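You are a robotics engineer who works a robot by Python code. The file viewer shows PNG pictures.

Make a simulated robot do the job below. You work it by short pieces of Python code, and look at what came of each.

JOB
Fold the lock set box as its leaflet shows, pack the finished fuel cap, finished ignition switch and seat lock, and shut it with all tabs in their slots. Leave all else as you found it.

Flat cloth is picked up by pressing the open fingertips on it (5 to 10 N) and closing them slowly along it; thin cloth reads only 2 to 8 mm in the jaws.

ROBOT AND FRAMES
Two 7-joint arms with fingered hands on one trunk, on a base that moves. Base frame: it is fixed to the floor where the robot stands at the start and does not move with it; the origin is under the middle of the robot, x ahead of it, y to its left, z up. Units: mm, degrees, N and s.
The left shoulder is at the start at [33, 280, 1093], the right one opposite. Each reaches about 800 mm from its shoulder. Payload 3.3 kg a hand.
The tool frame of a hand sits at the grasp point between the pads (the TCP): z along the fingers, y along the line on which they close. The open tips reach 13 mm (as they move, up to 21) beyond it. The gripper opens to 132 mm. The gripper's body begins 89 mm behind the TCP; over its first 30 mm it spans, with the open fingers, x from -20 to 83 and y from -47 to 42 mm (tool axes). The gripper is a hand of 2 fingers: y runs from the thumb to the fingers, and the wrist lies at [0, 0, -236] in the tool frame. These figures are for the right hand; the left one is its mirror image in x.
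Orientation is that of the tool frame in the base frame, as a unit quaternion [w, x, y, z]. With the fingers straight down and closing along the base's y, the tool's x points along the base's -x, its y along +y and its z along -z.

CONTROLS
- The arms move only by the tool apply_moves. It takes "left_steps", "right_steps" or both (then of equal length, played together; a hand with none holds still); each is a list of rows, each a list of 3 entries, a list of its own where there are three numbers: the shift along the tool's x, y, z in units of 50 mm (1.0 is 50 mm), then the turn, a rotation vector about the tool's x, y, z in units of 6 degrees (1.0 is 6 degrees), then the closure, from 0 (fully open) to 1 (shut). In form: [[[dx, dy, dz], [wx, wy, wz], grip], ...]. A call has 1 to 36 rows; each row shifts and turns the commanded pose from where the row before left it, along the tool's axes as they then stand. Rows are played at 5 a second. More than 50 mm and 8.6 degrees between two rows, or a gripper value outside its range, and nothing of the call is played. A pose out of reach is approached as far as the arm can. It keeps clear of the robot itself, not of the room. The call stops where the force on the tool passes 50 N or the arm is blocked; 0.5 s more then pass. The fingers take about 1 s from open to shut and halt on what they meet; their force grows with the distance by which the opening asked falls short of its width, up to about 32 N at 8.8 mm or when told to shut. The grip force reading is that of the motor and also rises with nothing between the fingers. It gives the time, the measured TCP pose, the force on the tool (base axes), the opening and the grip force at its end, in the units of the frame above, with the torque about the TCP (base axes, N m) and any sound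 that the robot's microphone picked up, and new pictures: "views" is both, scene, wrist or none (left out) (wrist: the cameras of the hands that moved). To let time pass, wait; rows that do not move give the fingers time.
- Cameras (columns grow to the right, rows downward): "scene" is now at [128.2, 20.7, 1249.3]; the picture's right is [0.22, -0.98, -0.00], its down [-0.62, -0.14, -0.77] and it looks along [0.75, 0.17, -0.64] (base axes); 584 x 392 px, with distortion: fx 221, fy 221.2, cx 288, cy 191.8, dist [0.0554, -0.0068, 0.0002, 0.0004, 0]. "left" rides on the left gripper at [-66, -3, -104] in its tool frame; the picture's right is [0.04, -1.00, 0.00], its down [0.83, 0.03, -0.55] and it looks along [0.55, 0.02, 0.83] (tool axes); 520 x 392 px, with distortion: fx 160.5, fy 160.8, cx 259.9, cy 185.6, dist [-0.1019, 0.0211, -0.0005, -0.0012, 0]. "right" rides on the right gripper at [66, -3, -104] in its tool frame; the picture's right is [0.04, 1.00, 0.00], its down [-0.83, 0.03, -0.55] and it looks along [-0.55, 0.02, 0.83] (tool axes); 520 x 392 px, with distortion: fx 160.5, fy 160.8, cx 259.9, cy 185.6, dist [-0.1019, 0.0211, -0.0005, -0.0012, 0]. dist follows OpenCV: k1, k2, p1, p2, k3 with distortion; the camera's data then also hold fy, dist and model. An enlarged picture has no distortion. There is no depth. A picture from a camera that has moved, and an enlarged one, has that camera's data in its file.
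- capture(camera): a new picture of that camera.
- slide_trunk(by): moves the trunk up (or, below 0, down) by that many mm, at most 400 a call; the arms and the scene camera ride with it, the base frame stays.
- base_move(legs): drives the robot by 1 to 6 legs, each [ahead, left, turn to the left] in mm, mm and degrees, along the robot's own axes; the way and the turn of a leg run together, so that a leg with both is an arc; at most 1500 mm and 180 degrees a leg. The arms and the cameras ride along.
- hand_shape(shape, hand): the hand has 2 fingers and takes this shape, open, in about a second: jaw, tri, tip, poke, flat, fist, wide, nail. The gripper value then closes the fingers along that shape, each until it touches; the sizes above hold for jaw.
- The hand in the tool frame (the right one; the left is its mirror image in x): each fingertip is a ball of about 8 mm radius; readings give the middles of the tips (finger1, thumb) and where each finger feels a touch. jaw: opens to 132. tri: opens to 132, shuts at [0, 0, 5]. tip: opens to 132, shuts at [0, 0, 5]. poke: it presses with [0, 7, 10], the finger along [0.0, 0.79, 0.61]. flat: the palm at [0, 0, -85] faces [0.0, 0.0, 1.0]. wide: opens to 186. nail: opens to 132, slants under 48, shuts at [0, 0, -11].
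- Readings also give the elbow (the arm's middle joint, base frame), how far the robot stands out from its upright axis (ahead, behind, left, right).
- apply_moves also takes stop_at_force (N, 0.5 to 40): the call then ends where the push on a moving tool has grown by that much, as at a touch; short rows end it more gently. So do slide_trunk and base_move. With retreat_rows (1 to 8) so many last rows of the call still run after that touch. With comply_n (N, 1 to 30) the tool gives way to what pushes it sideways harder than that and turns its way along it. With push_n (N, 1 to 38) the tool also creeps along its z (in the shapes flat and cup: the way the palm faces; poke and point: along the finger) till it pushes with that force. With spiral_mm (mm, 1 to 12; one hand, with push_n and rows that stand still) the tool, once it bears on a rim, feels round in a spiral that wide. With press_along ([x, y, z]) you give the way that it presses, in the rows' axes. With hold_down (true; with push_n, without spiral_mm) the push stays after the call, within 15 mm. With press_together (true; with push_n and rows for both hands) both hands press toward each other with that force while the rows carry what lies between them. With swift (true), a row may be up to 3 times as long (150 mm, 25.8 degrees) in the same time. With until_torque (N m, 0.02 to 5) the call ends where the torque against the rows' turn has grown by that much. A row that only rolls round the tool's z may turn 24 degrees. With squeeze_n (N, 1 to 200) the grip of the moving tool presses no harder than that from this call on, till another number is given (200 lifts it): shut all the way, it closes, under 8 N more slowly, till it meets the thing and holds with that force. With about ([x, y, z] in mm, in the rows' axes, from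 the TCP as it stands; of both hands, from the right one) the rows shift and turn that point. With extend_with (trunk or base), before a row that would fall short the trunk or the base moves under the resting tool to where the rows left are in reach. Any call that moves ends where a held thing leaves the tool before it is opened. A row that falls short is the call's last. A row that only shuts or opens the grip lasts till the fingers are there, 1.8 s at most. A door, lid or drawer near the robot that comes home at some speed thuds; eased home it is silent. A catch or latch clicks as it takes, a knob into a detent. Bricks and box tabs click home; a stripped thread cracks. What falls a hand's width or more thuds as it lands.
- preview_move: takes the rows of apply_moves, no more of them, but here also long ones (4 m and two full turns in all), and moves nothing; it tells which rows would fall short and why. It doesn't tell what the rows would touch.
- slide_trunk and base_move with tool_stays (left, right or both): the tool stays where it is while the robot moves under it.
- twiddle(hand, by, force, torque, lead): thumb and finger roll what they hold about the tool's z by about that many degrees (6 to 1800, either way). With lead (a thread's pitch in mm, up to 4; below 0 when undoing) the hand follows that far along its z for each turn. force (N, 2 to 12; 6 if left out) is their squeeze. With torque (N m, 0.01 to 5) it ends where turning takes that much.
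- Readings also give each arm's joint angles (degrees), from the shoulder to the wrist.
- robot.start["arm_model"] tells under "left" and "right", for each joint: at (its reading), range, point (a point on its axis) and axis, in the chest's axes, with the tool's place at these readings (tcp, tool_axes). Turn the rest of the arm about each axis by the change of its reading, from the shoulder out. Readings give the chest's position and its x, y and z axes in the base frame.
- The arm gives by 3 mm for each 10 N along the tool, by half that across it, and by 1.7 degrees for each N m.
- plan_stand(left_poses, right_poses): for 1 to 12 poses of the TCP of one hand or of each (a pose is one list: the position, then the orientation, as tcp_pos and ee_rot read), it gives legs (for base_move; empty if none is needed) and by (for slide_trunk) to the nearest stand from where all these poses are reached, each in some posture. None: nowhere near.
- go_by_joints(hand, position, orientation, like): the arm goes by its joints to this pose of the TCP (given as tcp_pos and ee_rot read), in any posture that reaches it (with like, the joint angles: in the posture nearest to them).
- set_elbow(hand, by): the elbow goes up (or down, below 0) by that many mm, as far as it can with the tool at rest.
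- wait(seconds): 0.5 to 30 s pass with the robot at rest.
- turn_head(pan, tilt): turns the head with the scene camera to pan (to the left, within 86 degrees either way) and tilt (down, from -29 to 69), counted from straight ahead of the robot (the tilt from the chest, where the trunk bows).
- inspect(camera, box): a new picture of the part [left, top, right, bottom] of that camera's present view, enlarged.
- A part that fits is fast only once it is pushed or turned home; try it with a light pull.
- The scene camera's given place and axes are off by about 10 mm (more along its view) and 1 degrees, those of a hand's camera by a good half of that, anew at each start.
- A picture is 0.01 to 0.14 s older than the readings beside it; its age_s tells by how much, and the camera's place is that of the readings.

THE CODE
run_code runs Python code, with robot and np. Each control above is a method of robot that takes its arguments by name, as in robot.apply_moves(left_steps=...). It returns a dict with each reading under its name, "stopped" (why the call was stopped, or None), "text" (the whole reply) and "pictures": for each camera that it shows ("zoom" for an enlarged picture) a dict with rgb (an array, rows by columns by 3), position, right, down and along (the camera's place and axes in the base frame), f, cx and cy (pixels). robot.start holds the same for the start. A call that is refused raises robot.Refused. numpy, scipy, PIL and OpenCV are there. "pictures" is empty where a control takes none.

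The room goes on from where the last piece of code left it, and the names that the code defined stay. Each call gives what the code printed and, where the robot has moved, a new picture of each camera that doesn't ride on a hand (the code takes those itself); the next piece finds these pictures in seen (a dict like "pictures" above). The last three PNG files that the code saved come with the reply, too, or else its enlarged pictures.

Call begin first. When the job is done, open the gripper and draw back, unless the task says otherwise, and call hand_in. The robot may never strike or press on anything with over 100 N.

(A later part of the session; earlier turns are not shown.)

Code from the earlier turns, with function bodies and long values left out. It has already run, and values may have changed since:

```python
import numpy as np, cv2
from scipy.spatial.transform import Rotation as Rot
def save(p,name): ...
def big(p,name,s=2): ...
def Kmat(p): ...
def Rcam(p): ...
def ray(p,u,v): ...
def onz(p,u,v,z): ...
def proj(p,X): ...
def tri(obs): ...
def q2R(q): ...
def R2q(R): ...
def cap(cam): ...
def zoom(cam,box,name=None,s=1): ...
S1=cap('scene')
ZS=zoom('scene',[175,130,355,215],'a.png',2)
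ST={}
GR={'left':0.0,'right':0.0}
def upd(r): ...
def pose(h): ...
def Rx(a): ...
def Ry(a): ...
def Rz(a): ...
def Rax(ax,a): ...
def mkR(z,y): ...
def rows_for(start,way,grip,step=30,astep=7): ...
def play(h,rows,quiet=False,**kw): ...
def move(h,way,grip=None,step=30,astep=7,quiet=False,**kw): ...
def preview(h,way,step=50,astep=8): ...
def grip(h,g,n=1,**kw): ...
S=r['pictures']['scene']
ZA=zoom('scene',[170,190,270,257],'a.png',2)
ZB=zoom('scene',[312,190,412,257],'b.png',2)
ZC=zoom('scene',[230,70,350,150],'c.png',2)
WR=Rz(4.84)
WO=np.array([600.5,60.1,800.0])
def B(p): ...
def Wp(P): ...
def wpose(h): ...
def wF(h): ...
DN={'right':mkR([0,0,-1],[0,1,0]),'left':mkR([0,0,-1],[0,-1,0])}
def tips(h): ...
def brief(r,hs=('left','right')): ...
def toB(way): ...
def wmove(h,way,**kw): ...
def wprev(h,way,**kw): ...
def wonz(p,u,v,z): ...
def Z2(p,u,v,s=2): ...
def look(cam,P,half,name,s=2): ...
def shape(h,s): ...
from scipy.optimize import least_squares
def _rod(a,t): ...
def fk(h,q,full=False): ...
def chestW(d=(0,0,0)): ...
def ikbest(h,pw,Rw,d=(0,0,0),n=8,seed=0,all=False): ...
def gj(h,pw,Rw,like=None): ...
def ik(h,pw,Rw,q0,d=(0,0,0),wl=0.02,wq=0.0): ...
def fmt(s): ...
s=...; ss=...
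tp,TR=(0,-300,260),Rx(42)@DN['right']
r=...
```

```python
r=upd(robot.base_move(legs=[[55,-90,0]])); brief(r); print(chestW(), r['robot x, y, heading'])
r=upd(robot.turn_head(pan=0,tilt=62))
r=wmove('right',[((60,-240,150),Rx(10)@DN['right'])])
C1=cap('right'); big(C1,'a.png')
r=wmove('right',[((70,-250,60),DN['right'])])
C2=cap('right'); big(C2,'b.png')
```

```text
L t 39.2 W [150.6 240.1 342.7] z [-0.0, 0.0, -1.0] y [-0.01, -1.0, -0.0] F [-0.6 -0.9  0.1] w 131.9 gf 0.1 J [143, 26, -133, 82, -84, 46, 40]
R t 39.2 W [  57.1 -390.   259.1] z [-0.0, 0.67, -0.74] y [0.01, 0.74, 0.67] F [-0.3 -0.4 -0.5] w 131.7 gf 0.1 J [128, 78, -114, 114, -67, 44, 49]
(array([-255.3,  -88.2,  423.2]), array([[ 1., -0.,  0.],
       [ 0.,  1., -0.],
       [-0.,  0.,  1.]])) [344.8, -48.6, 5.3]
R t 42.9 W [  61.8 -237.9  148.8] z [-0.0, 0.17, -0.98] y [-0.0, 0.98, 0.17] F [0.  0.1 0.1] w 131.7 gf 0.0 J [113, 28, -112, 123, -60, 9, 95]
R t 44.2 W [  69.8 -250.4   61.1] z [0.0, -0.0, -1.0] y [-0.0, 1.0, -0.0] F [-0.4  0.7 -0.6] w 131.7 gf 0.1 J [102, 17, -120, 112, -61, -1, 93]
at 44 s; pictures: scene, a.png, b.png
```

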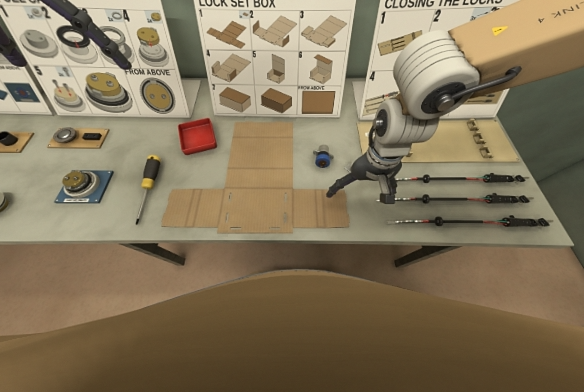

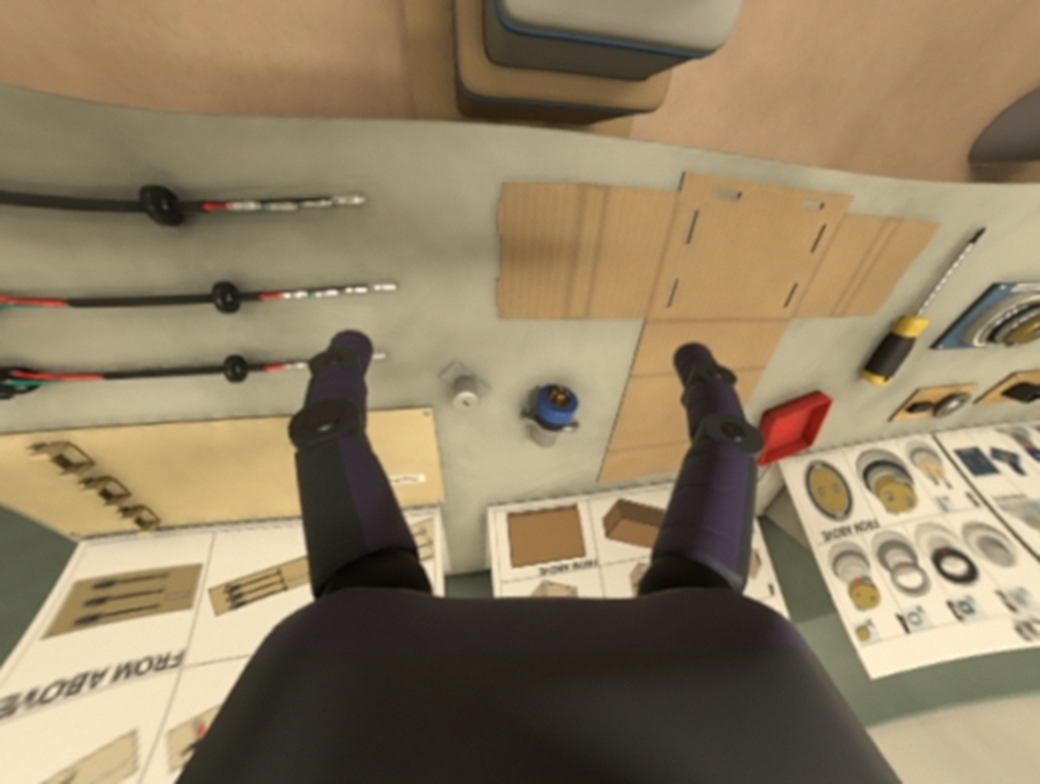

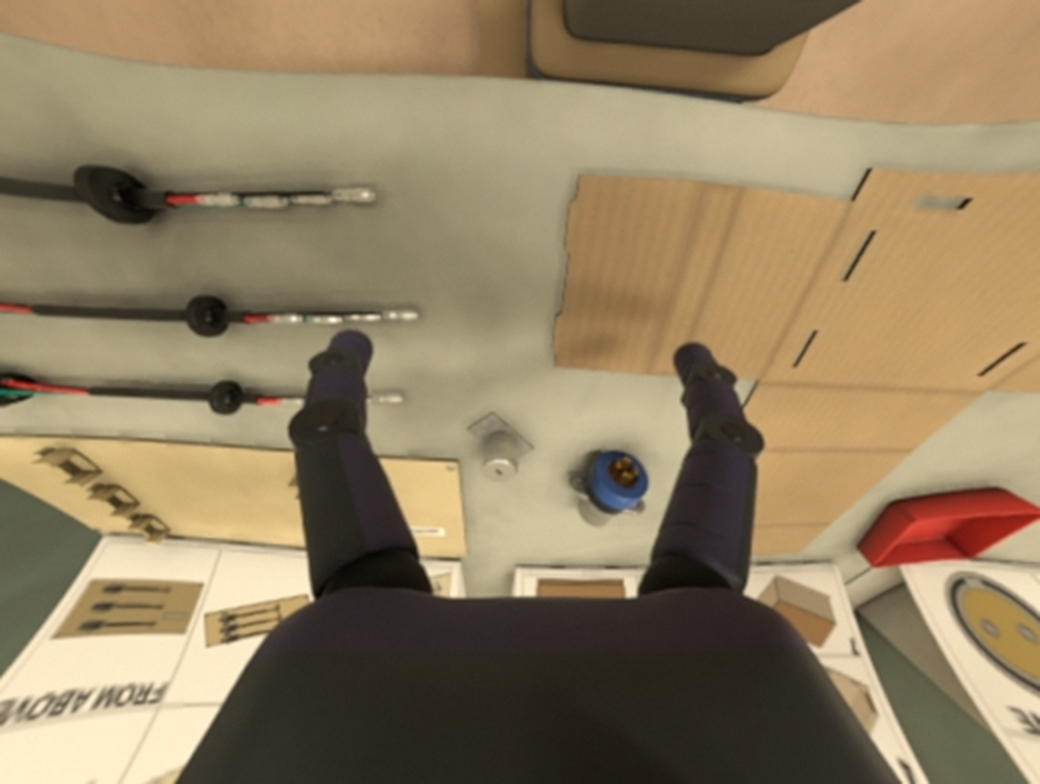

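```python
VIEWS=[]
def addview(cam):
    upd(robot.wait(seconds=0.5)); c=cap(cam); VIEWS.append((cam,c)); return c
addview('right')
for p,R in [((70,-150,70),Rz(40)@Rx(15)@DN['right']),((60,-100,80),Rz(-40)@Rx(20)@DN['right']),((70,-80,70),Rx(35)@Ry(15)@DN['right']),((100,-120,90),Rz(80)@Ry(-15)@DN['right']),((70,-140,130),Rx(15)@Ry(10)@DN['right'])]:
    r=wmove('right',[(p,R)]); addview('right')
r=wmove('right',[((40,-380,200),Rx(10)@DN['right'])])
for p,R in [((70,150,150),Rx(-10)@DN['left']),((70,60,70),Rz(-40)@Rx(-15)@DN['left']),((60,30,80),Rz(40)@Rx(-20)@DN['left']),((70,0,70),Rx(-35)@Ry(15)@DN['left']),((100,50,90),Rz(-80)@Ry(-15)@DN['left']),((70,100,70),DN['left'])]:
    r=wmove('left',[(p,R)]); addview('left')
r=wmove('left',[((30,300,220),Rx(-10)@DN['left'])])
for pan,tilt in [(25,55),(-15,45),(10,66),(0,58)]:
    upd(robot.turn_head(pan=pan,tilt=tilt)); addview('scene')
VIEWS+= [('scene',S),('scene',S1)]
```

```text
R t 47.1 W [  70.  -152.    70.1] z [-0.17, 0.2, -0.97] y [-0.61, 0.75, 0.26] F [-0.1 -0.3 -0.5] w 131.7 gf 0.1 J [100, 9, -119, 97, -50, 16, 50]
R t 50.5 W [ 59.3 -99.1  80. ] z [0.21, 0.26, -0.94] y [0.61, 0.72, 0.34] F [ 0.4  0.5 -0.4] w 131.7 gf 0.0 J [94, 4, -108, 114, -62, -21, 147]
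R t 53.1 W [ 71.5 -80.5  69.9] z [-0.26, 0.56, -0.79] y [-0.0, 0.82, 0.58] F [-0.3  1.1 -0.6] w 131.7 gf 0.1 J [88, 16, -111, 90, -38, 20, 74]
R t 56.5 W [  98.3 -119.1   88.7] z [0.05, 0.25, -0.97] y [-0.99, 0.17, -0.0] F [-1.   0.8 -0.1] w 131.7 gf 0.1 J [111, 3, -128, 103, -36, 6, 20]
R t 59.7 W [  70.9 -141.   131.8] z [-0.17, 0.26, -0.95] y [0.0, 0.96, 0.26] F [-0.9 -0.2 -0.6] w 131.7 gf 0.0 J [106, 13, -112, 101, -53, 21, 91]
R t 62.5 W [  42.  -383.2  200.6] z [-0.01, 0.18, -0.98] y [-0.01, 0.98, 0.18] F [ 0.4 -0.3 -0.1] w 131.7 gf 0.0 J [131, 57, -121, 130, -70, 22, 73]
L t 64.7 W [ 69.1 151.2 149.6] z [-0.0, -0.17, -0.98] y [-0.01, -0.98, 0.17] F [0.9 0.7 0.5] w 131.9 gf 0.0 J [119, 42, -122, 124, -59, 12, 79]
L t 67.3 W [71.3 59.5 69.8] z [-0.16, -0.2, -0.97] y [-0.62, -0.74, 0.26] F [-0.5 -0.2 -0.8] w 131.9 gf 0.0 J [103, 21, -124, 104, -49, 15, 42]
L t 70.7 W [60.7 30.9 82.2] z [0.22, -0.26, -0.94] y [0.6, -0.72, 0.34] F [0.4 0.1 0. ] w 131.9 gf 0.1 J [99, 24, -116, 128, -54, -22, 136]
L t 73.2 W [71.1  0.3 70.8] z [-0.26, -0.56, -0.79] y [-0.0, -0.82, 0.58] F [ 0.1 -0.1  0. ] w 131.9 gf 0.1 J [91, 28, -118, 96, -35, 26, 67]
L t 76.4 W [97.7 49.9 90.2] z [0.05, -0.25, -0.97] y [-0.99, -0.17, -0.0] F [-0.7  0.6 -0.7] w 131.9 gf 0.1 J [108, 24, -126, 113, -43, 2, 5]
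L t 79.7 W [ 71.1 100.4  68.2] z [-0.0, 0.01, -1.0] y [0.01, -1.0, -0.01] F [ 0.1 -0.3 -0.3] w 131.9 gf 0.0 J [105, 20, -122, 114, -60, 1, 91]
L t 82.5 W [ 30.4 301.6 218.9] z [-0.0, -0.19, -0.98] y [-0.0, -0.98, 0.19] F [-0.  -0.5  0.3] w 131.9 gf 0.0 J [140, 70, -125, 121, -84, 26, 48]
at 90 s; pictures: scene
```

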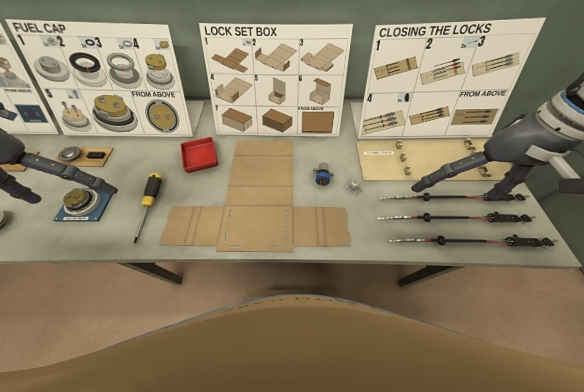

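```python
import pickle
pickle.dump(VIEWS,open('views.pkl','wb'))
for n,pts,P in [('A',[(845,713),(855,636),(511,632),(400,631),(72,617),(88,565),(78,555),(117,451),(135,443),(187,294),(177,287),(210,196),(227,189),(241,150),(533,141),(631,141),(929,140),(932,130),(1010,188),(1032,188),(1019,301),(996,301),(977,443),(1001,443),(987,575),(961,575),(1035,640),(1033,664)],ZA),('B',[(294,722),(285,646),(638,646),(749,648),(1090,634),(1074,582),(1086,573),(1049,466),(1029,456),(977,305),(988,296),(957,205),(940,198),(924,156),(622,146),(523,145),(219,143),(217,133),(114,191),(136,191),(149,305),(125,305),(140,448),(164,448),(179,581),(153,581),(102,645),(104,669)],ZB),('C',[(293,660),(400,660),(405,654),(470,654),(476,660),(710,660),(716,654),(782,655),(787,660),(889,660)],ZC)]:
    print(n,[np.round(wonz(*Z2(P,u,v),3)[:2],1).tolist() for u,v in pts])
print([wonz(*Z2(ZS,u,v),3.5) for u,v in [(403,437),(415,360),(431,253),(439,202),(780,414),(767,342),(750,235),(742,187),(451,584),(513,582),(674,571),(734,568)]])
```

```text
A [[0.0, 96.6], [14.8, 96.8], [15.1, 159.1], [15.2, 179.2], [17.5, 239.4], [27.9, 239.9], [29.9, 242.4], [51.9, 242.2], [53.7, 239.3], [87.6, 239.6], [89.3, 242.1], [111.7, 242.2], [113.5, 239.2], [123.5, 239.2], [126.3, 179.1], [126.4, 158.7], [127.2, 96.7], [129.8, 96.4], [115.0, 78.7], [115.0, 74.2], [87.3, 74.2], [87.2, 78.7], [54.9, 79.1], [55.0, 74.5], [27.2, 74.3], [27.1, 79.1], [14.3, 64.3], [9.6, 64.2]]
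B [[0.0, -96.6], [14.6, -96.9], [15.1, -160.3], [14.8, -180.1], [18.0, -242.3], [28.4, -242.7], [30.2, -245.5], [52.6, -245.9], [54.7, -242.8], [88.9, -243.2], [91.0, -246.0], [113.3, -246.4], [115.0, -243.4], [125.7, -243.3], [127.8, -181.4], [127.9, -160.9], [127.9, -97.9], [130.6, -97.7], [115.4, -75.0], [115.5, -79.5], [87.6, -79.5], [87.6, -74.7], [55.2, -74.7], [55.2, -79.2], [27.3, -79.2], [27.3, -74.4], [14.5, -64.0], [9.8, -64.0]]
C [[379.9, 94.8], [380.2, 60.0], [383.4, 58.6], [383.5, 37.4], [380.4, 35.4], [380.9, -40.5], [384.1, -42.6], [383.8, -64.0], [381.1, -65.5], [381.4, -98.6]]
[array([128.1,  94.9,   3.5]), array([198. ,  94.4,   3.5]), array([313.6,  94. ,   3.5]), array([378.3,  93.5,   3.5]), array([131.1, -98.4,   3.5]), array([198.9, -98.8,   3.5]), array([ 318.6, -100.8,    3.5]), array([ 381.7, -101.7,    3.5]), array([15.1, 63.9,  3.5]), array([14. , 36.1,  3.5]), array([ 15.1, -36.8,   3.5]), array([ 14.7, -64.2,   3.5])]
at 90 s; pictures: none, as the robot has not moved
```

```python
from scipy.ndimage import map_coordinates, gaussian_filter
segs=[((0,97),(0,-97)),((0,-97),(14.7,-97)),((14.7,-97),(14.7,-180)),((14.7,-180),(17.5,-241)),((17.5,-241),(28,-241)),((30,-244),(52,-244)),((54,-241),(88,-241)),((90,-244),(112,-244)),((114,-241),(124.5,-241)),((124.5,-241),(127.3,-180)),((127.3,-180),(127.3,-97)),((130,-97),(380.5,-97))]
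segs+=[((b[0],-b[1]),(a[0],-a[1])) for a,b in segs[1:]]
MP=[];MN=[]
for a,b in segs:
    a=np.array(a,float);b=np.array(b,float);Ls=np.linalg.norm(b-a);t=(b-a)/Ls;n=np.array([t[1],-t[0]])
    for s in np.arange(4,Ls-3,6): MP.append(a+t*s);MN.append(n)
MP=np.array(MP);MN=np.array(MN)
def corr(c,x):
    c=dict(c); Rc=Rcam(c).T; Rn=Rc@Rot.from_rotvec(np.radians(x[3:6])).as_matrix()
    c['position']=np.array(c['position'])+Rc@x[:3]; c['right'],c['down'],c['along']=Rn.T; return c
CI={'right':0,'left':6,'scene':12}
def mpts(x,off=0):
    P=MP+MN*off; P3=np.c_[P,np.full(len(P),2.5+x[21])]
    return (WR@(Rz(x[20])@P3.T+np.array([[x[18]],[x[19]],[0]]))).T+WO
def chroma(c):
    im=c['rgb'].astype(float); return gaussian_filter((im[...,0]-im[...,1])/(im.sum(2)+30)*3,0.5)
CH=[chroma(c) for _,c in VIEWS]
def detect(x,rng):
    obs=[]
    for k,(cam,c) in enumerate(VIEWS):
        cc=corr(c,x[CI[cam]:CI[cam]+6]); offs=np.linspace(-rng,rng,41)
        U=np.array([proj(cc,mpts(x,o)) for o in offs]); depth=(mpts(x)-cc['position'])@cc['along']
        H,Wd=CH[k].shape
        V=map_coordinates(CH[k],[U[...,1],U[...,0]],order=1)
        G=map_coordinates(c['rgb'].astype(float).mean(2),[U[...,1],U[...,0]],order=1)
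        ang=depth/np.linalg.norm(mpts(x)-cc['position'],axis=1)
        ids=[];uv=[];nn=[]
        for i in range(len(MP)):
            if ang[i]<0.55 or U[:,i,0].min()<3 or U[:,i,0].max()>Wd-4 or U[:,i,1].min()<3 or U[:,i,1].max()>H-4: continue
            a,b=V[:5,i].mean(),V[-5:,i].mean()
            if abs(abs(a-b)-0.2)>0.09 or min(G[:5,i].min(),G[-5:,i].min())<85: continue
            m=(a+b)/2; j=np.where(np.diff(np.sign(V[:,i]-m))!=0)[0]
            if len(j)!=1: continue
            j=j[0]; f=(m-V[j,i])/(V[j+1,i]-V[j,i]); ids.append(i); uv.append(U[j,i]*(1-f)+U[j+1,i]*f)
        obs.append((np.array(ids,int),np.array(uv)))
    return obs
def resid(x,obs,det=False):
    out=[]
    for k,(cam,c) in enumerate(VIEWS):
        ids,uv=obs[k]
        if len(ids)==0: out.append(np.zeros(0)); continue
        cc=corr(c,x[CI[cam]:CI[cam]+6]); P0=mpts(x)[ids]
        T=(WR@np.c_[-MN[ids,1],MN[ids,0],np.zeros(len(ids))].T).T
        u0=proj(cc,P0); t=proj(cc,P0+T)-u0; t/=np.linalg.norm(t,axis=1)[:,None]
        out.append(np.cross(t,uv-u0))
    if det: return out
    sig=np.array([4,4,4,.5,.5,.5]*2+[8,8,8,1,1,1]+[30,30,3,10])
    return np.r_[np.concatenate(out)/0.5,x/sig*2]
x=np.zeros(22)
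for rng in [16,10,7,7]:
    obs=detect(x,rng); x=least_squares(resid,x,args=(obs,),loss='soft_l1').x
    print([len(o[0]) for o in obs]); print(np.round(x,2).tolist())
print([round(float(np.sqrt(np.mean(r**2))),2) if len(r) else None for r in resid(x,obs,True)])
```

```text
[36, 67, 108, 109, 125, 123, 126, 89, 93, 73, 103, 127, 219, 222, 235, 234, 232, 230]
[-5.12, 1.19, -4.19, -0.54, 0.52, 0.45, -2.25, -0.57, 4.0, -0.49, 0.09, 0.32, -5.28, 6.44, -5.13, -0.21, -0.19, 0.85, -9.74, 9.94, -0.81, -1.08]
[92, 145, 155, 168, 181, 209, 208, 124, 152, 137, 158, 144, 232, 229, 234, 228, 236, 232]
[-5.08, 2.87, -7.2, -0.38, 0.27, 0.33, -2.48, -1.92, 3.68, -0.68, 0.15, 0.38, -5.52, 7.61, -5.16, -0.17, -0.23, 0.88, -10.5, 10.81, -0.87, -1.44]
[90, 136, 162, 167, 183, 215, 218, 127, 162, 136, 147, 153, 236, 236, 236, 235, 235, 190]
[-5.06, 2.85, -7.16, -0.38, 0.25, 0.34, -2.48, -2.03, 3.74, -0.69, 0.15, 0.38, -5.34, 7.84, -5.01, -0.15, -0.24, 0.88, -10.49, 10.79, -0.86, -1.59]
[90, 138, 162, 167, 182, 215, 218, 127, 162, 136, 147, 153, 236, 236, 236, 235, 235, 187]
[-5.06, 2.84, -7.16, -0.38, 0.24, 0.34, -2.47, -2.05, 3.75, -0.69, 0.15, 0.38, -5.29, 7.94, -5.02, -0.14, -0.25, 0.88, -10.49, 10.78, -0.86, -1.61]
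[0.48, 0.58, 0.71, 0.36, 0.58, 0.32, 0.24, 0.32, 0.51, 0.3, 0.85, 0.34, 0.14, 0.18, 0.15, 0.14, 0.22, 0.17]
at 90 s; pictures: none, as the robot has not moved
```

```python
CAL={k:x[v:v+6].copy() for k,v in CI.items()}
WO=WO+WR@np.array([x[18],x[19],x[21]]); WR=Rz(4.84+x[20]); print(WO,4.84+x[20])
def cap(cam): return corr(robot.capture(camera=cam)['pictures'][cam],CAL[cam])
def zoom(cam,box,name=None,s=1):
    p=corr(robot.inspect(camera=cam,box=[float(b) for b in box])['pictures']['zoom'],CAL[cam])
    if name: big(p,name,s)
    return p
def wonz(p,u,v,z): return Wp(onz(p,u,v,WO[2]+z))
def wtri(obs):
    X,e=tri(obs); return Wp(X),e
def wproj(p,P): return proj(p,np.atleast_2d(np.array(P,float))@WR.T+WO)
Sc=corr(S,CAL['scene'])
for n,o in dict(edgeL=(100,520),edgeR=(1000,526),sw=(722,350),lock=(794,368),drv=(294,482),drvh=(360,345),cable=(905,479),cable2=(863,429),cable3=(862,386),tray=(483,322),leafL=(480,266),leafR=(740,268)).items(): print(n,wonz(*Z2(Sc,*o),0))
r=wmove('right',[((70,-290,80),DN['right'],1.0),((70,-285,40),DN['right'],1.0)])
r=grip('right',1.0); print(r['right_fingertips'])
r=wmove('right',[((70,-285,22),DN['right'])])
r=wmove('right',[((70,-285,5),DN['right'])],step=1.5,stop_at_force=3); print(tips('right')); print(r['text'])
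```

```text
[589.1  70.  798.4] 3.9786397892694976
edgeL [-13.9 473.2   0. ]
edgeR [ -13.6 -404.8    0. ]
sw [ 222.3 -191.1    0. ]
lock [ 189.8 -275.6    0. ]
drv [ 25.4 303.7   0. ]
drvh [230.9 302.    0. ]
cable [  34.3 -341.2    0. ]
cable2 [  96.5 -324.     0. ]
cable3 [ 160.1 -347.6    0. ]
tray [278.3 140.8   0. ]
leafL [412.5 165.4   0. ]
leafR [ 403.6 -253.7    0. ]
R t 91.7 W [  68.3 -282.4   39. ] z [0.0, 0.0, -1.0] y [0.0, 1.0, 0.0] F [ 0.9 -0.7 -0.2] w 93.8 gf 0.1 J [100, 20, -124, 116, -59, -6, 92]
R t 92.4 W [  68.2 -282.7   39.4] z [0.0, 0.0, -1.0] y [0.0, 1.0, 0.0] F [-1.6 -0.2 -0.2] w 81.3 gf 0.1 J [100, 21, -124, 116, -59, -6, 92]
[[-0.1, 39.4, 5.0], [-0.1, -62.7, 5.0]]
R t 93.1 W [  72.2 -286.8   22.3] z [0.0, 0.0, -1.0] y [0.0, 1.0, 0.0] F [-0.8  0.5 -0.4] w 68.0 gf 0.1 J [99, 20, -127, 114, -56, -6, 91]
R t 95.0 W [  70.4 -284.9   15.4] z [0.0, 0.0, -1.0] y [0.0, 1.0, 0.0] F [-0.4 -0.2  0.1] w 19.6 gf 29.8 J [98, 20, -127, 113, -55, -7, 91]
STOPPED: stopped in row 7 (right hand): the force on the tool changed by as much as was asked; the commanded pose now lies on the row's line, as far along as the tool got
   > stopped in row 7 (right hand): the force on the tool changed by as much as was asked; the commanded pose now lies on the row's line, as far along as the tool got
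[array([  70.5, -305.1,   26.6]), array([  70. , -313.9,   14.2])]
time_s: 95.0
left_tcp_pos: [605.3, 363.4, 1018.7]
left_ee_rot: [0.091, 0.995, 0.042, 0.003]
left_force: [-0.2, 0.1, 0.3]
left_moment: [-0.02, 0.03, 0.0]
left_width: 131.9
left_grip_force: 0.1
left_shape: jaw
left_fingertips: [[0.3, 74.1, 5.2], [0.5, -74.8, 5.9]]
left_joint angles: [141.9, 69.7, -127.7, 121.8, -82.8, 26.2, 49.0]
left_elbow: [409.9, 506.3, 1307.2]
right_tcp_pos: [679.1, -209.4, 813.8]
right_ee_rot: [0.001, -0.034, 0.999, 0.001]
right_force: [-0.4, -0.2, 0.1]
right_moment: [0.04, 0.02, -0.03]
right_width: 19.6
right_grip_force: 29.8
right_shape: jaw
right_fingertips: [[-0.2, -20.2, -11.2], [0.3, -29.0, 1.2]]
right_joint angles: [97.6, 19.5, -126.9, 113.0, -55.3, -7.4, 90.7]
right_elbow: [681.4, -374.7, 1236.7]
right joints allow a turn about the tool's z of: [80.0, -270.0]
trunk travel left (down, up): [-504.0, 257.0]
robot x, y, heading: [344.6, -48.4, 5.3]
stands out: [370.0, 306.0, 618.0, 422.0]
chest position: [352.0, -46.1, 1221.6]
chest axes: [[0.9955, 0.0924, -0.0221], [-0.0924, 0.9957, -0.0012], [0.0219, 0.0032, 0.9998]]
head pan, tilt: [0.0, 58.0]
stopped in row 7 (right hand): the force on the tool changed by as much as was asked; the commanded pose now lies on the row's line, as far along as the tool got
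at 95 s; pictures: scene
```

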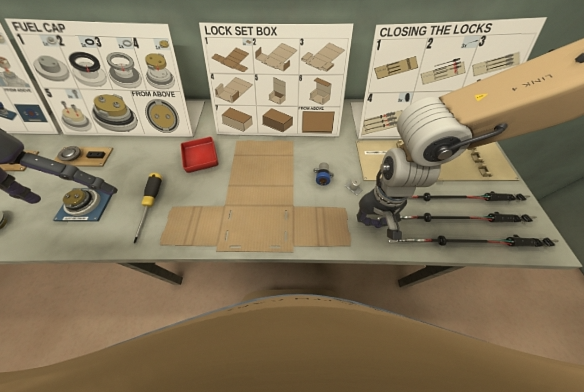

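```python
look('scene',(70,-320,10),110,'a.png'); big(cap('right'),'b.png')
r=upd(robot.wait(seconds=1)); print(r['text'])
```

```text
time_s: 98.8
left_tcp_pos: [605.4, 363.5, 1018.6]
left_ee_rot: [0.091, 0.995, 0.042, 0.003]
left_force: [-0.5, 0.5, 0.3]
left_mean force: [0.07, 0.05, -0.09]
left_moment: [0.02, -0.02, -0.01]
left_width: 131.9
left_grip_force: 0.0
left_shape: jaw
left_fingertips: [[0.3, 74.1, 5.2], [0.5, -74.8, 5.9]]
left_joint angles: [141.9, 69.6, -127.7, 121.8, -82.8, 26.2, 49.0]
left_elbow: [409.9, 506.3, 1307.2]
right_tcp_pos: [679.3, -209.4, 814.2]
right_ee_rot: [0.001, -0.034, 0.999, 0.001]
right_force: [0.5, -0.3, -0.4]
right_mean force: [0.01, 0.07, 0.7]
right_moment: [-0.01, 0.01, -0.01]
right_width: 0.0
right_grip_force: 32.1
right_shape: jaw
right_fingertips: [[0.8, 3.4, 5.1], [-0.7, -6.0, 3.8]]
right_joint angles: [97.6, 19.5, -126.8, 113.0, -55.4, -7.3, 90.7]
right_elbow: [683.1, -373.1, 1236.0]
trunk travel left (down, up): [-504.0, 257.0]
robot x, y, heading: [344.6, -48.3, 5.3]
stands out: [370.0, 306.0, 619.0, 422.0]
chest position: [352.0, -46.0, 1221.6]
chest axes: [[0.9955, 0.0924, -0.0222], [-0.0924, 0.9957, -0.0012], [0.0219, 0.0033, 0.9998]]
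head pan, tilt: [0.0, 58.0]
at 99 s; pictures: scene, a.png, b.png
```

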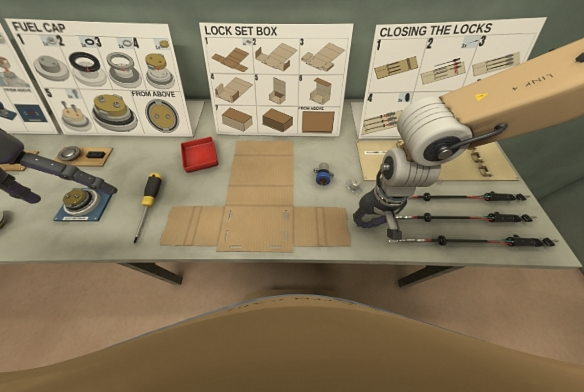

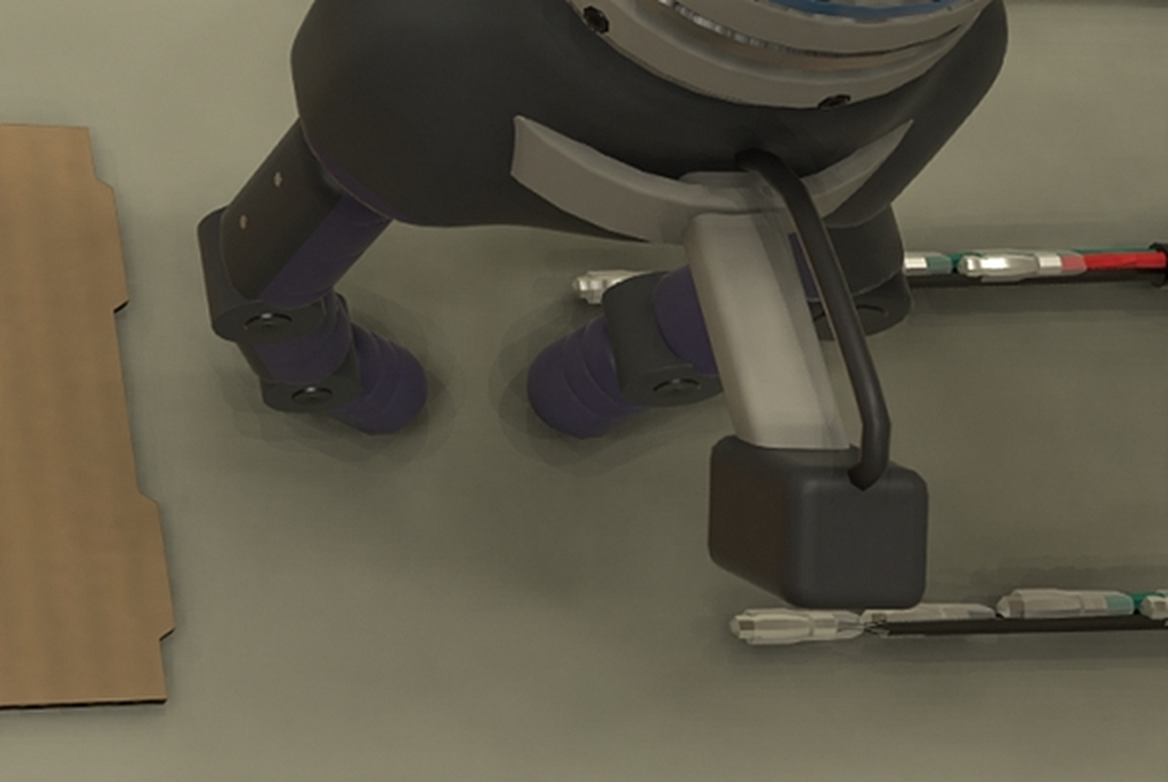

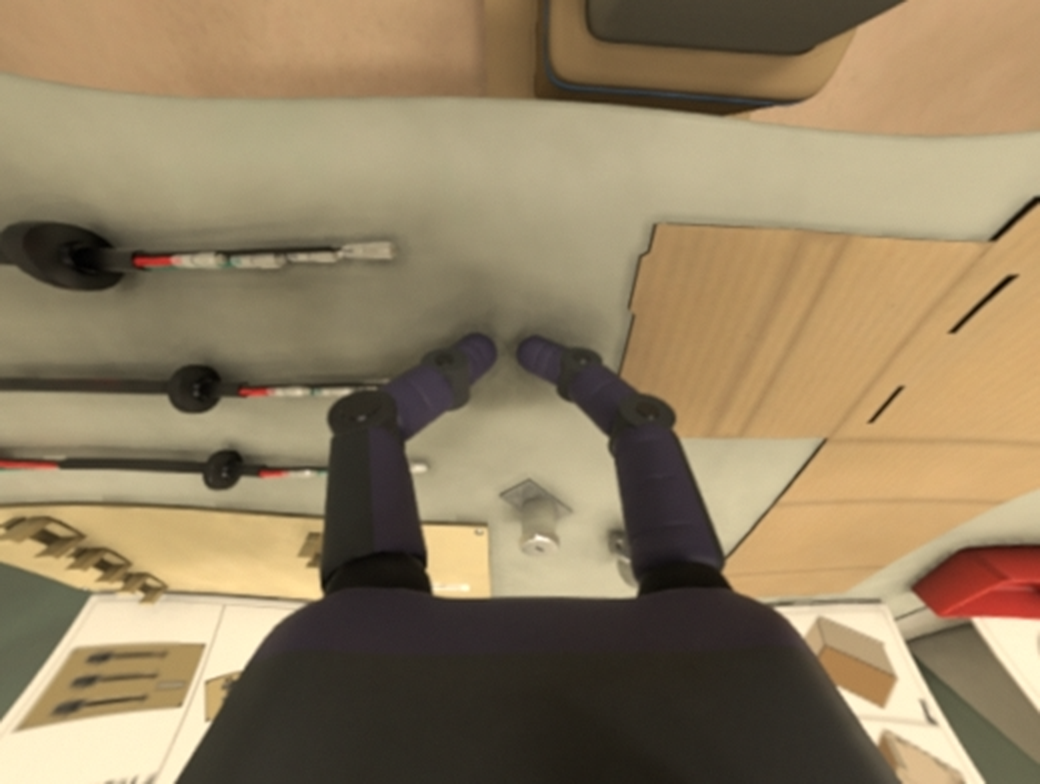

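```python
lib6=r'''
CMD={'left':None,'right':None}
def sync(h,w=0.5):
    r=upd(robot.wait(seconds=w)); p,R=pose(h); F=np.array(r[h+'_mean force'])
    if np.linalg.norm(F)>1.5:
        Ft=R.T@F; p=p-R@(Ft*np.array([0.15,0.15,0.3]))
    CMD[h]=(p,R); return r
def cmd(h):
    if CMD[h] is None: sync(h)
    return CMD[h]
def wcmd(h):
    p,R=cmd(h); return Wp(p),WR.T@R
def advance(st,rows):
    p,R=st
    for d,w,g in rows: p=p+R@np.array(d)*50; R=R@Rot.from_rotvec(np.radians(np.array(w)*6)).as_matrix()
    return p,R
def isbad(r,kw): return bool(r.get('stopped')) or 'out of reach' in r['text'] or any(k in kw for k in ('push_n','comply_n','about','extend_with'))
def play(h,rows,quiet=False,**kw):
    r=None
    for i in range(0,len(rows),36):
        ch=rows[i:i+36]; r=upd(robot.apply_moves(**{h+'_steps':ch},**kw)); GR[h]=ch[-1][2]
        if isbad(r,kw): CMD[h]=None
        elif CMD[h] is not None: CMD[h]=advance(CMD[h],ch)
        if r.get('stopped') or 'out of reach' in r['text']: break
    if not quiet or r.get('stopped') or 'out of reach' in r['text']: brief(r,(h,))
    return r
def move(h,way,grip=None,step=30,astep=7,quiet=False,still=0,**kw):
    if grip is None: grip=GR[h]
    rows=rows_for(cmd(h),way,grip,step,astep); rows+=[[[0,0,0],[0,0,0],rows[-1][2]]]*still
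    return play(h,rows,quiet=quiet,**kw)
def preview(h,way,step=50,astep=8):
    rows=rows_for(cmd(h),way,GR[h],step,astep)
    if len(rows)>36: rows=rows_for(cmd(h),way,GR[h],1000,90)
    r=robot.preview_move(**{h+'_steps':rows}); print(r['text']); return r
def mF(h): return WR.T@np.array(ST.get(h+'_mean force',ST[h+'_force']))
def drive(legs,**kw):
    r=upd(robot.base_move(legs=legs,**kw)); CMD['left']=CMD['right']=None; brief(r); print('chest',chestW()[0],r['robot x, y, heading']); return r
def trunk(by,**kw):
    r=upd(robot.slide_trunk(by=by,**kw)); CMD['left']=CMD['right']=None; brief(r); print('chest',chestW()[0]); return r
def gj(h,pw,Rw,like=None):
    kw={} if like is None else dict(like=[float(x) for x in like])
    r=upd(robot.go_by_joints(hand=h,position=B(pw).tolist(),orientation=R2q(WR@Rw),**kw)); CMD[h]=None; brief(r,[h]); return r
def brief(r,hs=('left','right')):
    for h in hs:
        p,R=wpose(h); F=WR.T@np.array(r.get(h+'_mean force',r[h+'_force']))
        print(h[0].upper(),'t',r['time_s'],'W',p,'z',np.round(R[:,2],2).tolist(),'y',np.round(R[:,1],2).tolist(),'F',F,'w',r[h+'_width'],'gf',r[h+'_grip_force'],'J',np.round(r[h+'_joint angles']).astype(int).tolist(),'tips',*tips(h))
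    known=('time_s','left_','right_','trunk travel','robot x','stands out','chest ','head pan','left joints allow','right joints allow')
    for l in r['text'].split('\n'):
        if l and (not l.startswith(known) or 'touch' in l or 'feel' in l): print('   >',l)
'''
open('lib6.py','w').write(lib6); exec(lib6)
for z in [14,13,12,11,10]:
    r=wmove('right',[((70,-285,z),DN['right'])],still=3)
    if mF('right')[2]>5: break
r=wmove('right',[((70,-280,30),DN['right'])],still=1)
```

```text
R t 100.1 W [  70.5 -284.8   15.2] z [0.0, 0.0, -1.0] y [0.0, 1.0, 0.0] F [0.5 0.  2.7] w 0.0 gf 32.1 J [96, 20, -125, 113, -57, -8, 90] tips [  69.7 -281.4   10.1] [  71.7 -290.3   12.6]
R t 101.0 W [  70.5 -284.6   15. ] z [0.0, 0.0, -1.0] y [0.0, 1.0, 0.0] F [ 0.2 -0.2  6.1] w 0.0 gf 32.0 J [96, 20, -125, 112, -57, -8, 90] tips [  69.7 -281.2    9.9] [  71.7 -290.1   12.4]
R t 101.7 W [  69.4 -279.3   29.8] z [0.0, -0.01, -1.0] y [0.0, 1.0, -0.01] F [ 0.2  0.1 -0.1] w 0.0 gf 31.8 J [98, 19, -124, 114, -59, -6, 92] tips [  68.7 -276.    24.7] [  70.6 -284.9   27.3]
at 102 s; pictures: scene
```

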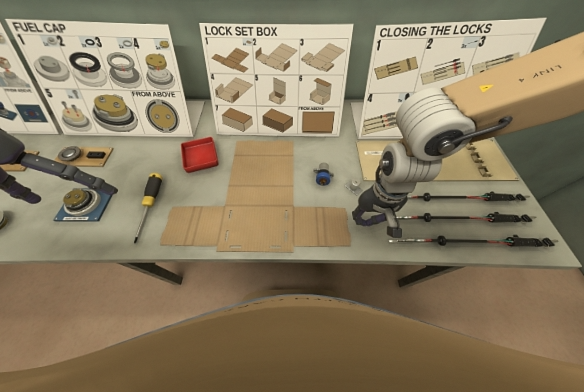

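```python
WO[2]=800.0
r=wmove('right',[((70,-200,110),DN['right'])],still=1)
r=shape('right','poke'); brief(r,['right']); print(r['right_fingertips'])
c=zoom('right',[140,120,400,316],'a.png',2)
look('scene',(70,-200,110),80,'b.png')
r=shape('right','nail'); r=grip('right',0.68); print(r['right_fingertips'])
look('scene',(70,-200,115),60,'c.png')
```

```text
R t 103.3 W [  69.5 -198.2  109.7] z [0.0, -0.01, -1.0] y [0.0, 1.0, -0.01] F [-1.7 -1.  -0.2] w 0.0 gf 31.7 J [107, 7, -112, 112, -66, 8, 104] tips [  68.7 -194.8  104.6] [  70.7 -203.7  107.1]
R t 104.9 W [  69.5 -198.2  109.5] z [0.0, -0.01, -1.0] y [0.0, 1.0, -0.01] F [ 0.6 -1.   0. ] w 0.0 gf 0.0 J [107, 7, -112, 112, -66, 8, 104] tips [  69.4 -187.7  138.2] [  69.8 -197.1  105.1]
[[0.0, 10.2, -28.8], [-0.3, 1.1, 4.4]]
R t 108.5 W [  69.5 -198.2  109.5] z [0.0, -0.01, -1.0] y [0.0, 1.0, -0.01] F [-0.1  0.1  0. ] w 39.3 gf 0.0 J [107, 7, -112, 112, -66, 8, 104] tips [  69.3 -169.8  120.4] [  69.4 -228.5  121.3]
[[0.2, 28.3, -11.1], [0.0, -30.4, -11.6]]
at 109 s; pictures: scene, a.png, b.png, c.png
```

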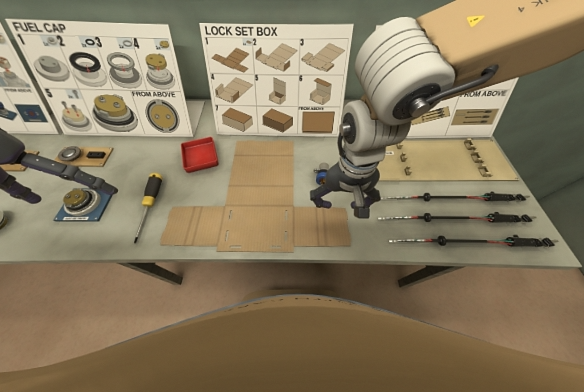

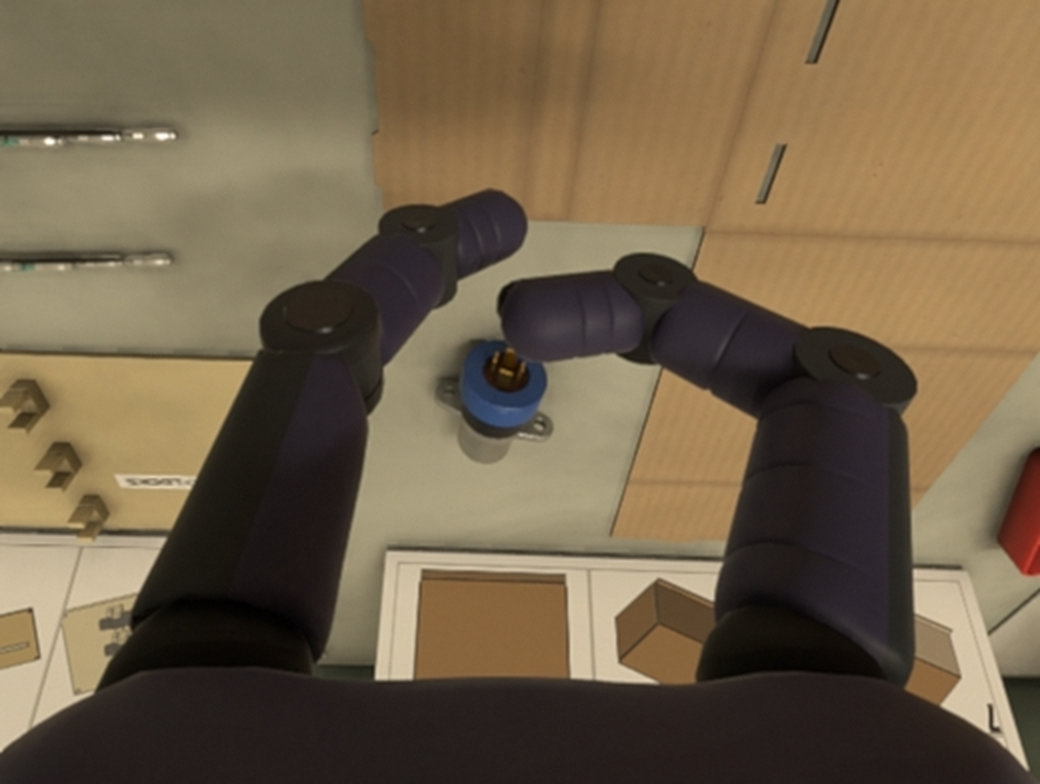

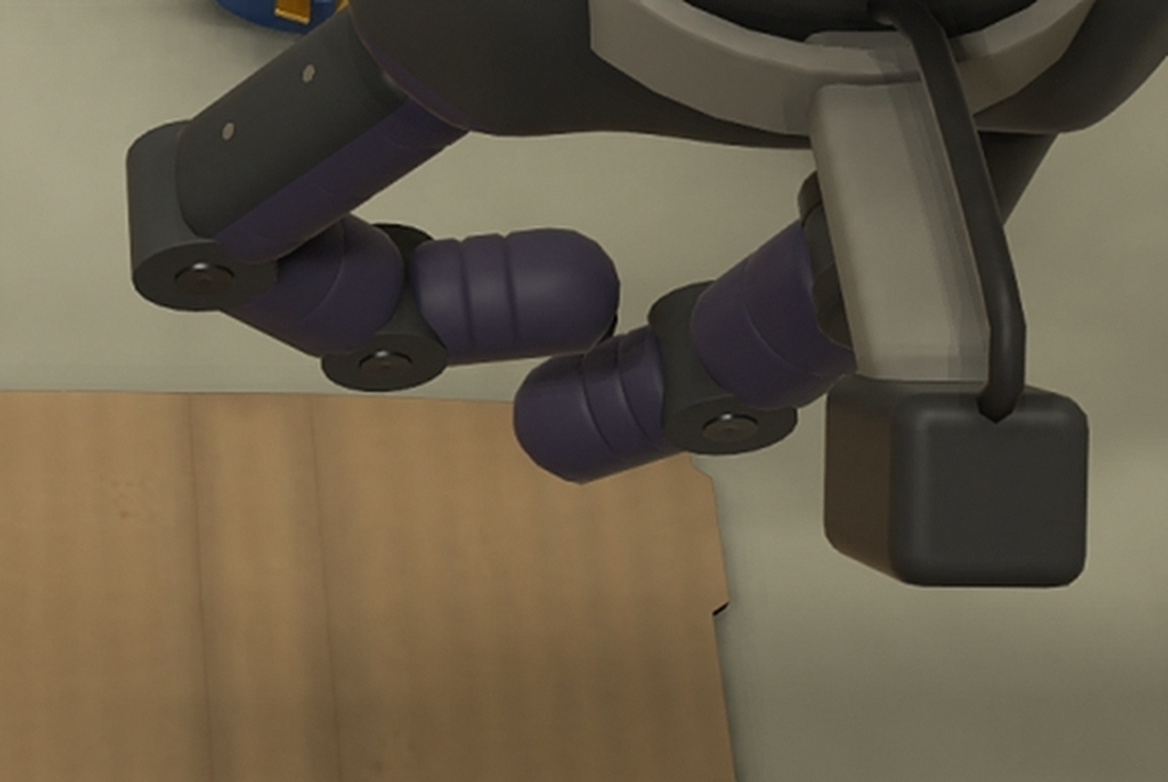

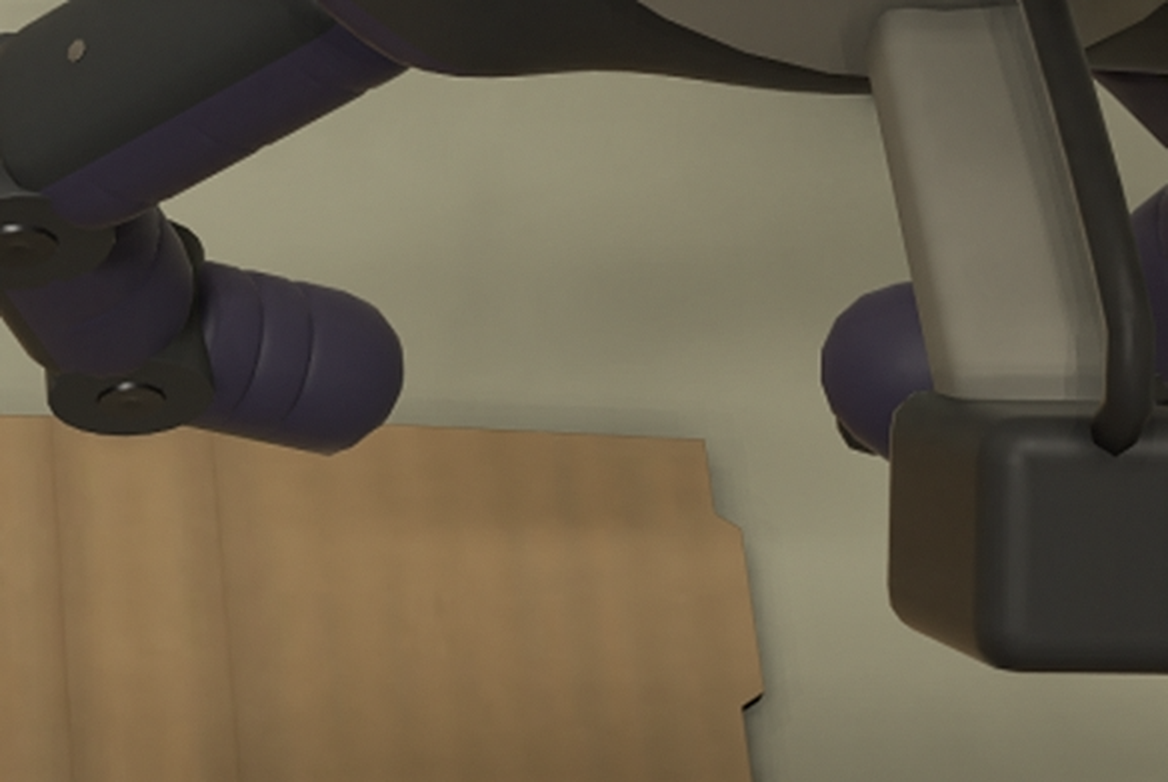

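```python
r=wmove('right',[((71,-280,100),Rx(8)@DN['right'])])
def holdR(a): return mkR([0,-np.sin(np.radians(a)),-np.cos(np.radians(a))],[-1,0,0])
RL=holdR(35)
for y in [-110,-168]: print(fmt(ik('left',(71,y,15),RL,ST['left_joint angles'])))
r=grip('left',0.5); print(r['left_fingertips'])
r=wmove('left',[((71,60,120),holdR(25)),((71,-100,45),RL)],still=2)
```

```text
R t 109.7 W [  72.8 -278.8  100.2] z [-0.0, 0.14, -0.99] y [-0.0, 0.99, 0.14] F [0.1 0.2 0. ] w 41.5 gf 0.0 J [107, 31, -116, 123, -60, 1, 90] tips [  72.2 -252.3  115. ] [  73.1 -310.1  107.4]
([70, 19, -100, 97, -42, -10, -23], 42, [29, 254, 317])
([69, 8, -98, 89, -43, -11, -21], 31, [36, 199, 311])
L t 112.3 W [ 35.3 291.  217.4] z [0.0, -0.18, -0.98] y [0.01, -0.98, 0.18] F [ 0.  -0.1  0.1] w 66.4 gf 0.1 J [142, 70, -127, 122, -83, 26, 50] tips [ 36.2 249.1 219.8] [ 35.2 331.4 205.5]
[[0.2, 41.6, 5.2], [0.5, -41.9, 4.4]]
L t 118.1 W [  70.5 -100.1   45.2] z [-0.0, -0.57, -0.82] y [-1.0, 0.0, 0.0] F [ 0.1  0.  -0.4] w 66.4 gf 0.1 J [86, 19, -116, 106, -29, -6, -12] tips [  28.9 -103.    41.1] [ 112.4 -103.2   41.8]
at 118 s; pictures: scene
```

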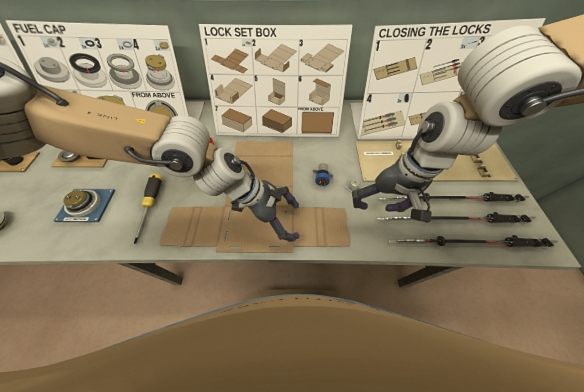

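```python
def press(h,F,dirw=(0,0,-1),maxd=12,step=1.0,verbose=False):
    d=np.array(dirw,float); d/=np.linalg.norm(d); p,R=wcmd(h); tot=0; f=0
    while tot<maxd:
        s=step if f<0.8 else float(np.clip((F-f)/3.5,0.3,step)); tot+=s
        r=wmove(h,[(p+d*tot,R)],still=2,quiet=True); f=-mF(h)@d
        if verbose: print(round(tot,1),wpose(h)[0],mF(h))
        if f>=F-0.5 or r.get('stopped'): break
    brief(r,[h]); return r
r=wmove('left',[((71,-115,18),RL)],still=1)
r=press('left',8,step=1.5,verbose=True)
print(r['text'])
big(cap('left'),'a.png')
```

```text
L t 118.9 W [  70.  -113.4   18.7] z [-0.0, -0.57, -0.82] y [-1.0, 0.0, 0.0] F [ 0.2 -0.5  0.2] w 66.4 gf 0.1 J [82, 15, -117, 100, -28, -7, -14] tips [  28.3 -116.3   14.6] [ 111.8 -116.5   15.3]
1.5 [  70.2 -114.7   16.9] [0.1 0.1 0.7]
3.0 [  69.9 -114.8   16.8] [-0.3  0.9  3.2]
4.4 [  69.7 -114.9   16.6] [-0.6  0.5  7.2]
4.7 [  69.7 -114.9   16.6] [-1.  -0.   7.7]
L t 122.2 W [  69.7 -114.9   16.6] z [-0.0, -0.58, -0.82] y [-1.0, 0.0, 0.0] F [-1.  -0.   7.7] w 65.8 gf 0.1 J [81, 15, -117, 99, -27, -6, -15] tips [  28.  -117.9   12.6] [ 110.9 -118.    12.9]
   > left_touch: [[-4.6, 42.0, 14.4], [-4.6, -46.1, 14.2]]
time_s: 122.2
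left_tcp_pos: [666.6, -39.8, 816.6]
left_ee_rot: [0.208, 0.696, -0.651, 0.22]
left_force: [-1.2, -0.3, 7.5]
left_mean force: [-1.04, -0.12, 7.74]
left_moment: [-0.01, 0.14, -0.02]
left_width: 65.8
left_grip_force: 0.1
left_shape: jaw
left_fingertips: [[0.2, 41.6, 5.2], [0.4, -41.3, 4.6]]
left_touch: [[-4.6, 42.0, 14.4], [-4.6, -46.1, 14.2]]
left_joint angles: [81.3, 15.1, -116.7, 99.4, -27.3, -6.4, -14.9]
left_elbow: [617.7, 311.3, 1165.3]
right_tcp_pos: [679.6, -205.6, 899.7]
right_ee_rot: [-0.003, -0.035, 0.997, 0.069]
right_force: [0.5, 0.6, 0.2]
right_mean force: [0.21, 0.22, 0.02]
right_moment: [0.01, -0.02, 0.0]
right_width: 41.5
right_grip_force: 0.0
right_shape: nail
right_fingertips: [[0.6, 28.3, -11.0], [-0.3, -30.0, -11.4]]
right_joint angles: [106.2, 31.3, -116.8, 122.9, -59.6, 0.9, 90.2]
right_elbow: [663.9, -430.0, 1280.4]
left joints allow a turn about the tool's z of: [170.0, -210.0]
trunk travel left (down, up): [-504.0, 257.0]
robot x, y, heading: [344.6, -48.4, 5.3]
stands out: [396.0, 306.0, 395.0, 479.0]
chest position: [354.0, -47.5, 1225.1]
chest axes: [[0.9955, 0.0924, -0.0216], [-0.0924, 0.9957, 0.0005], [0.0215, 0.0015, 0.9998]]
head pan, tilt: [0.0, 58.0]
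at 122 s; pictures: scene, a.png
```

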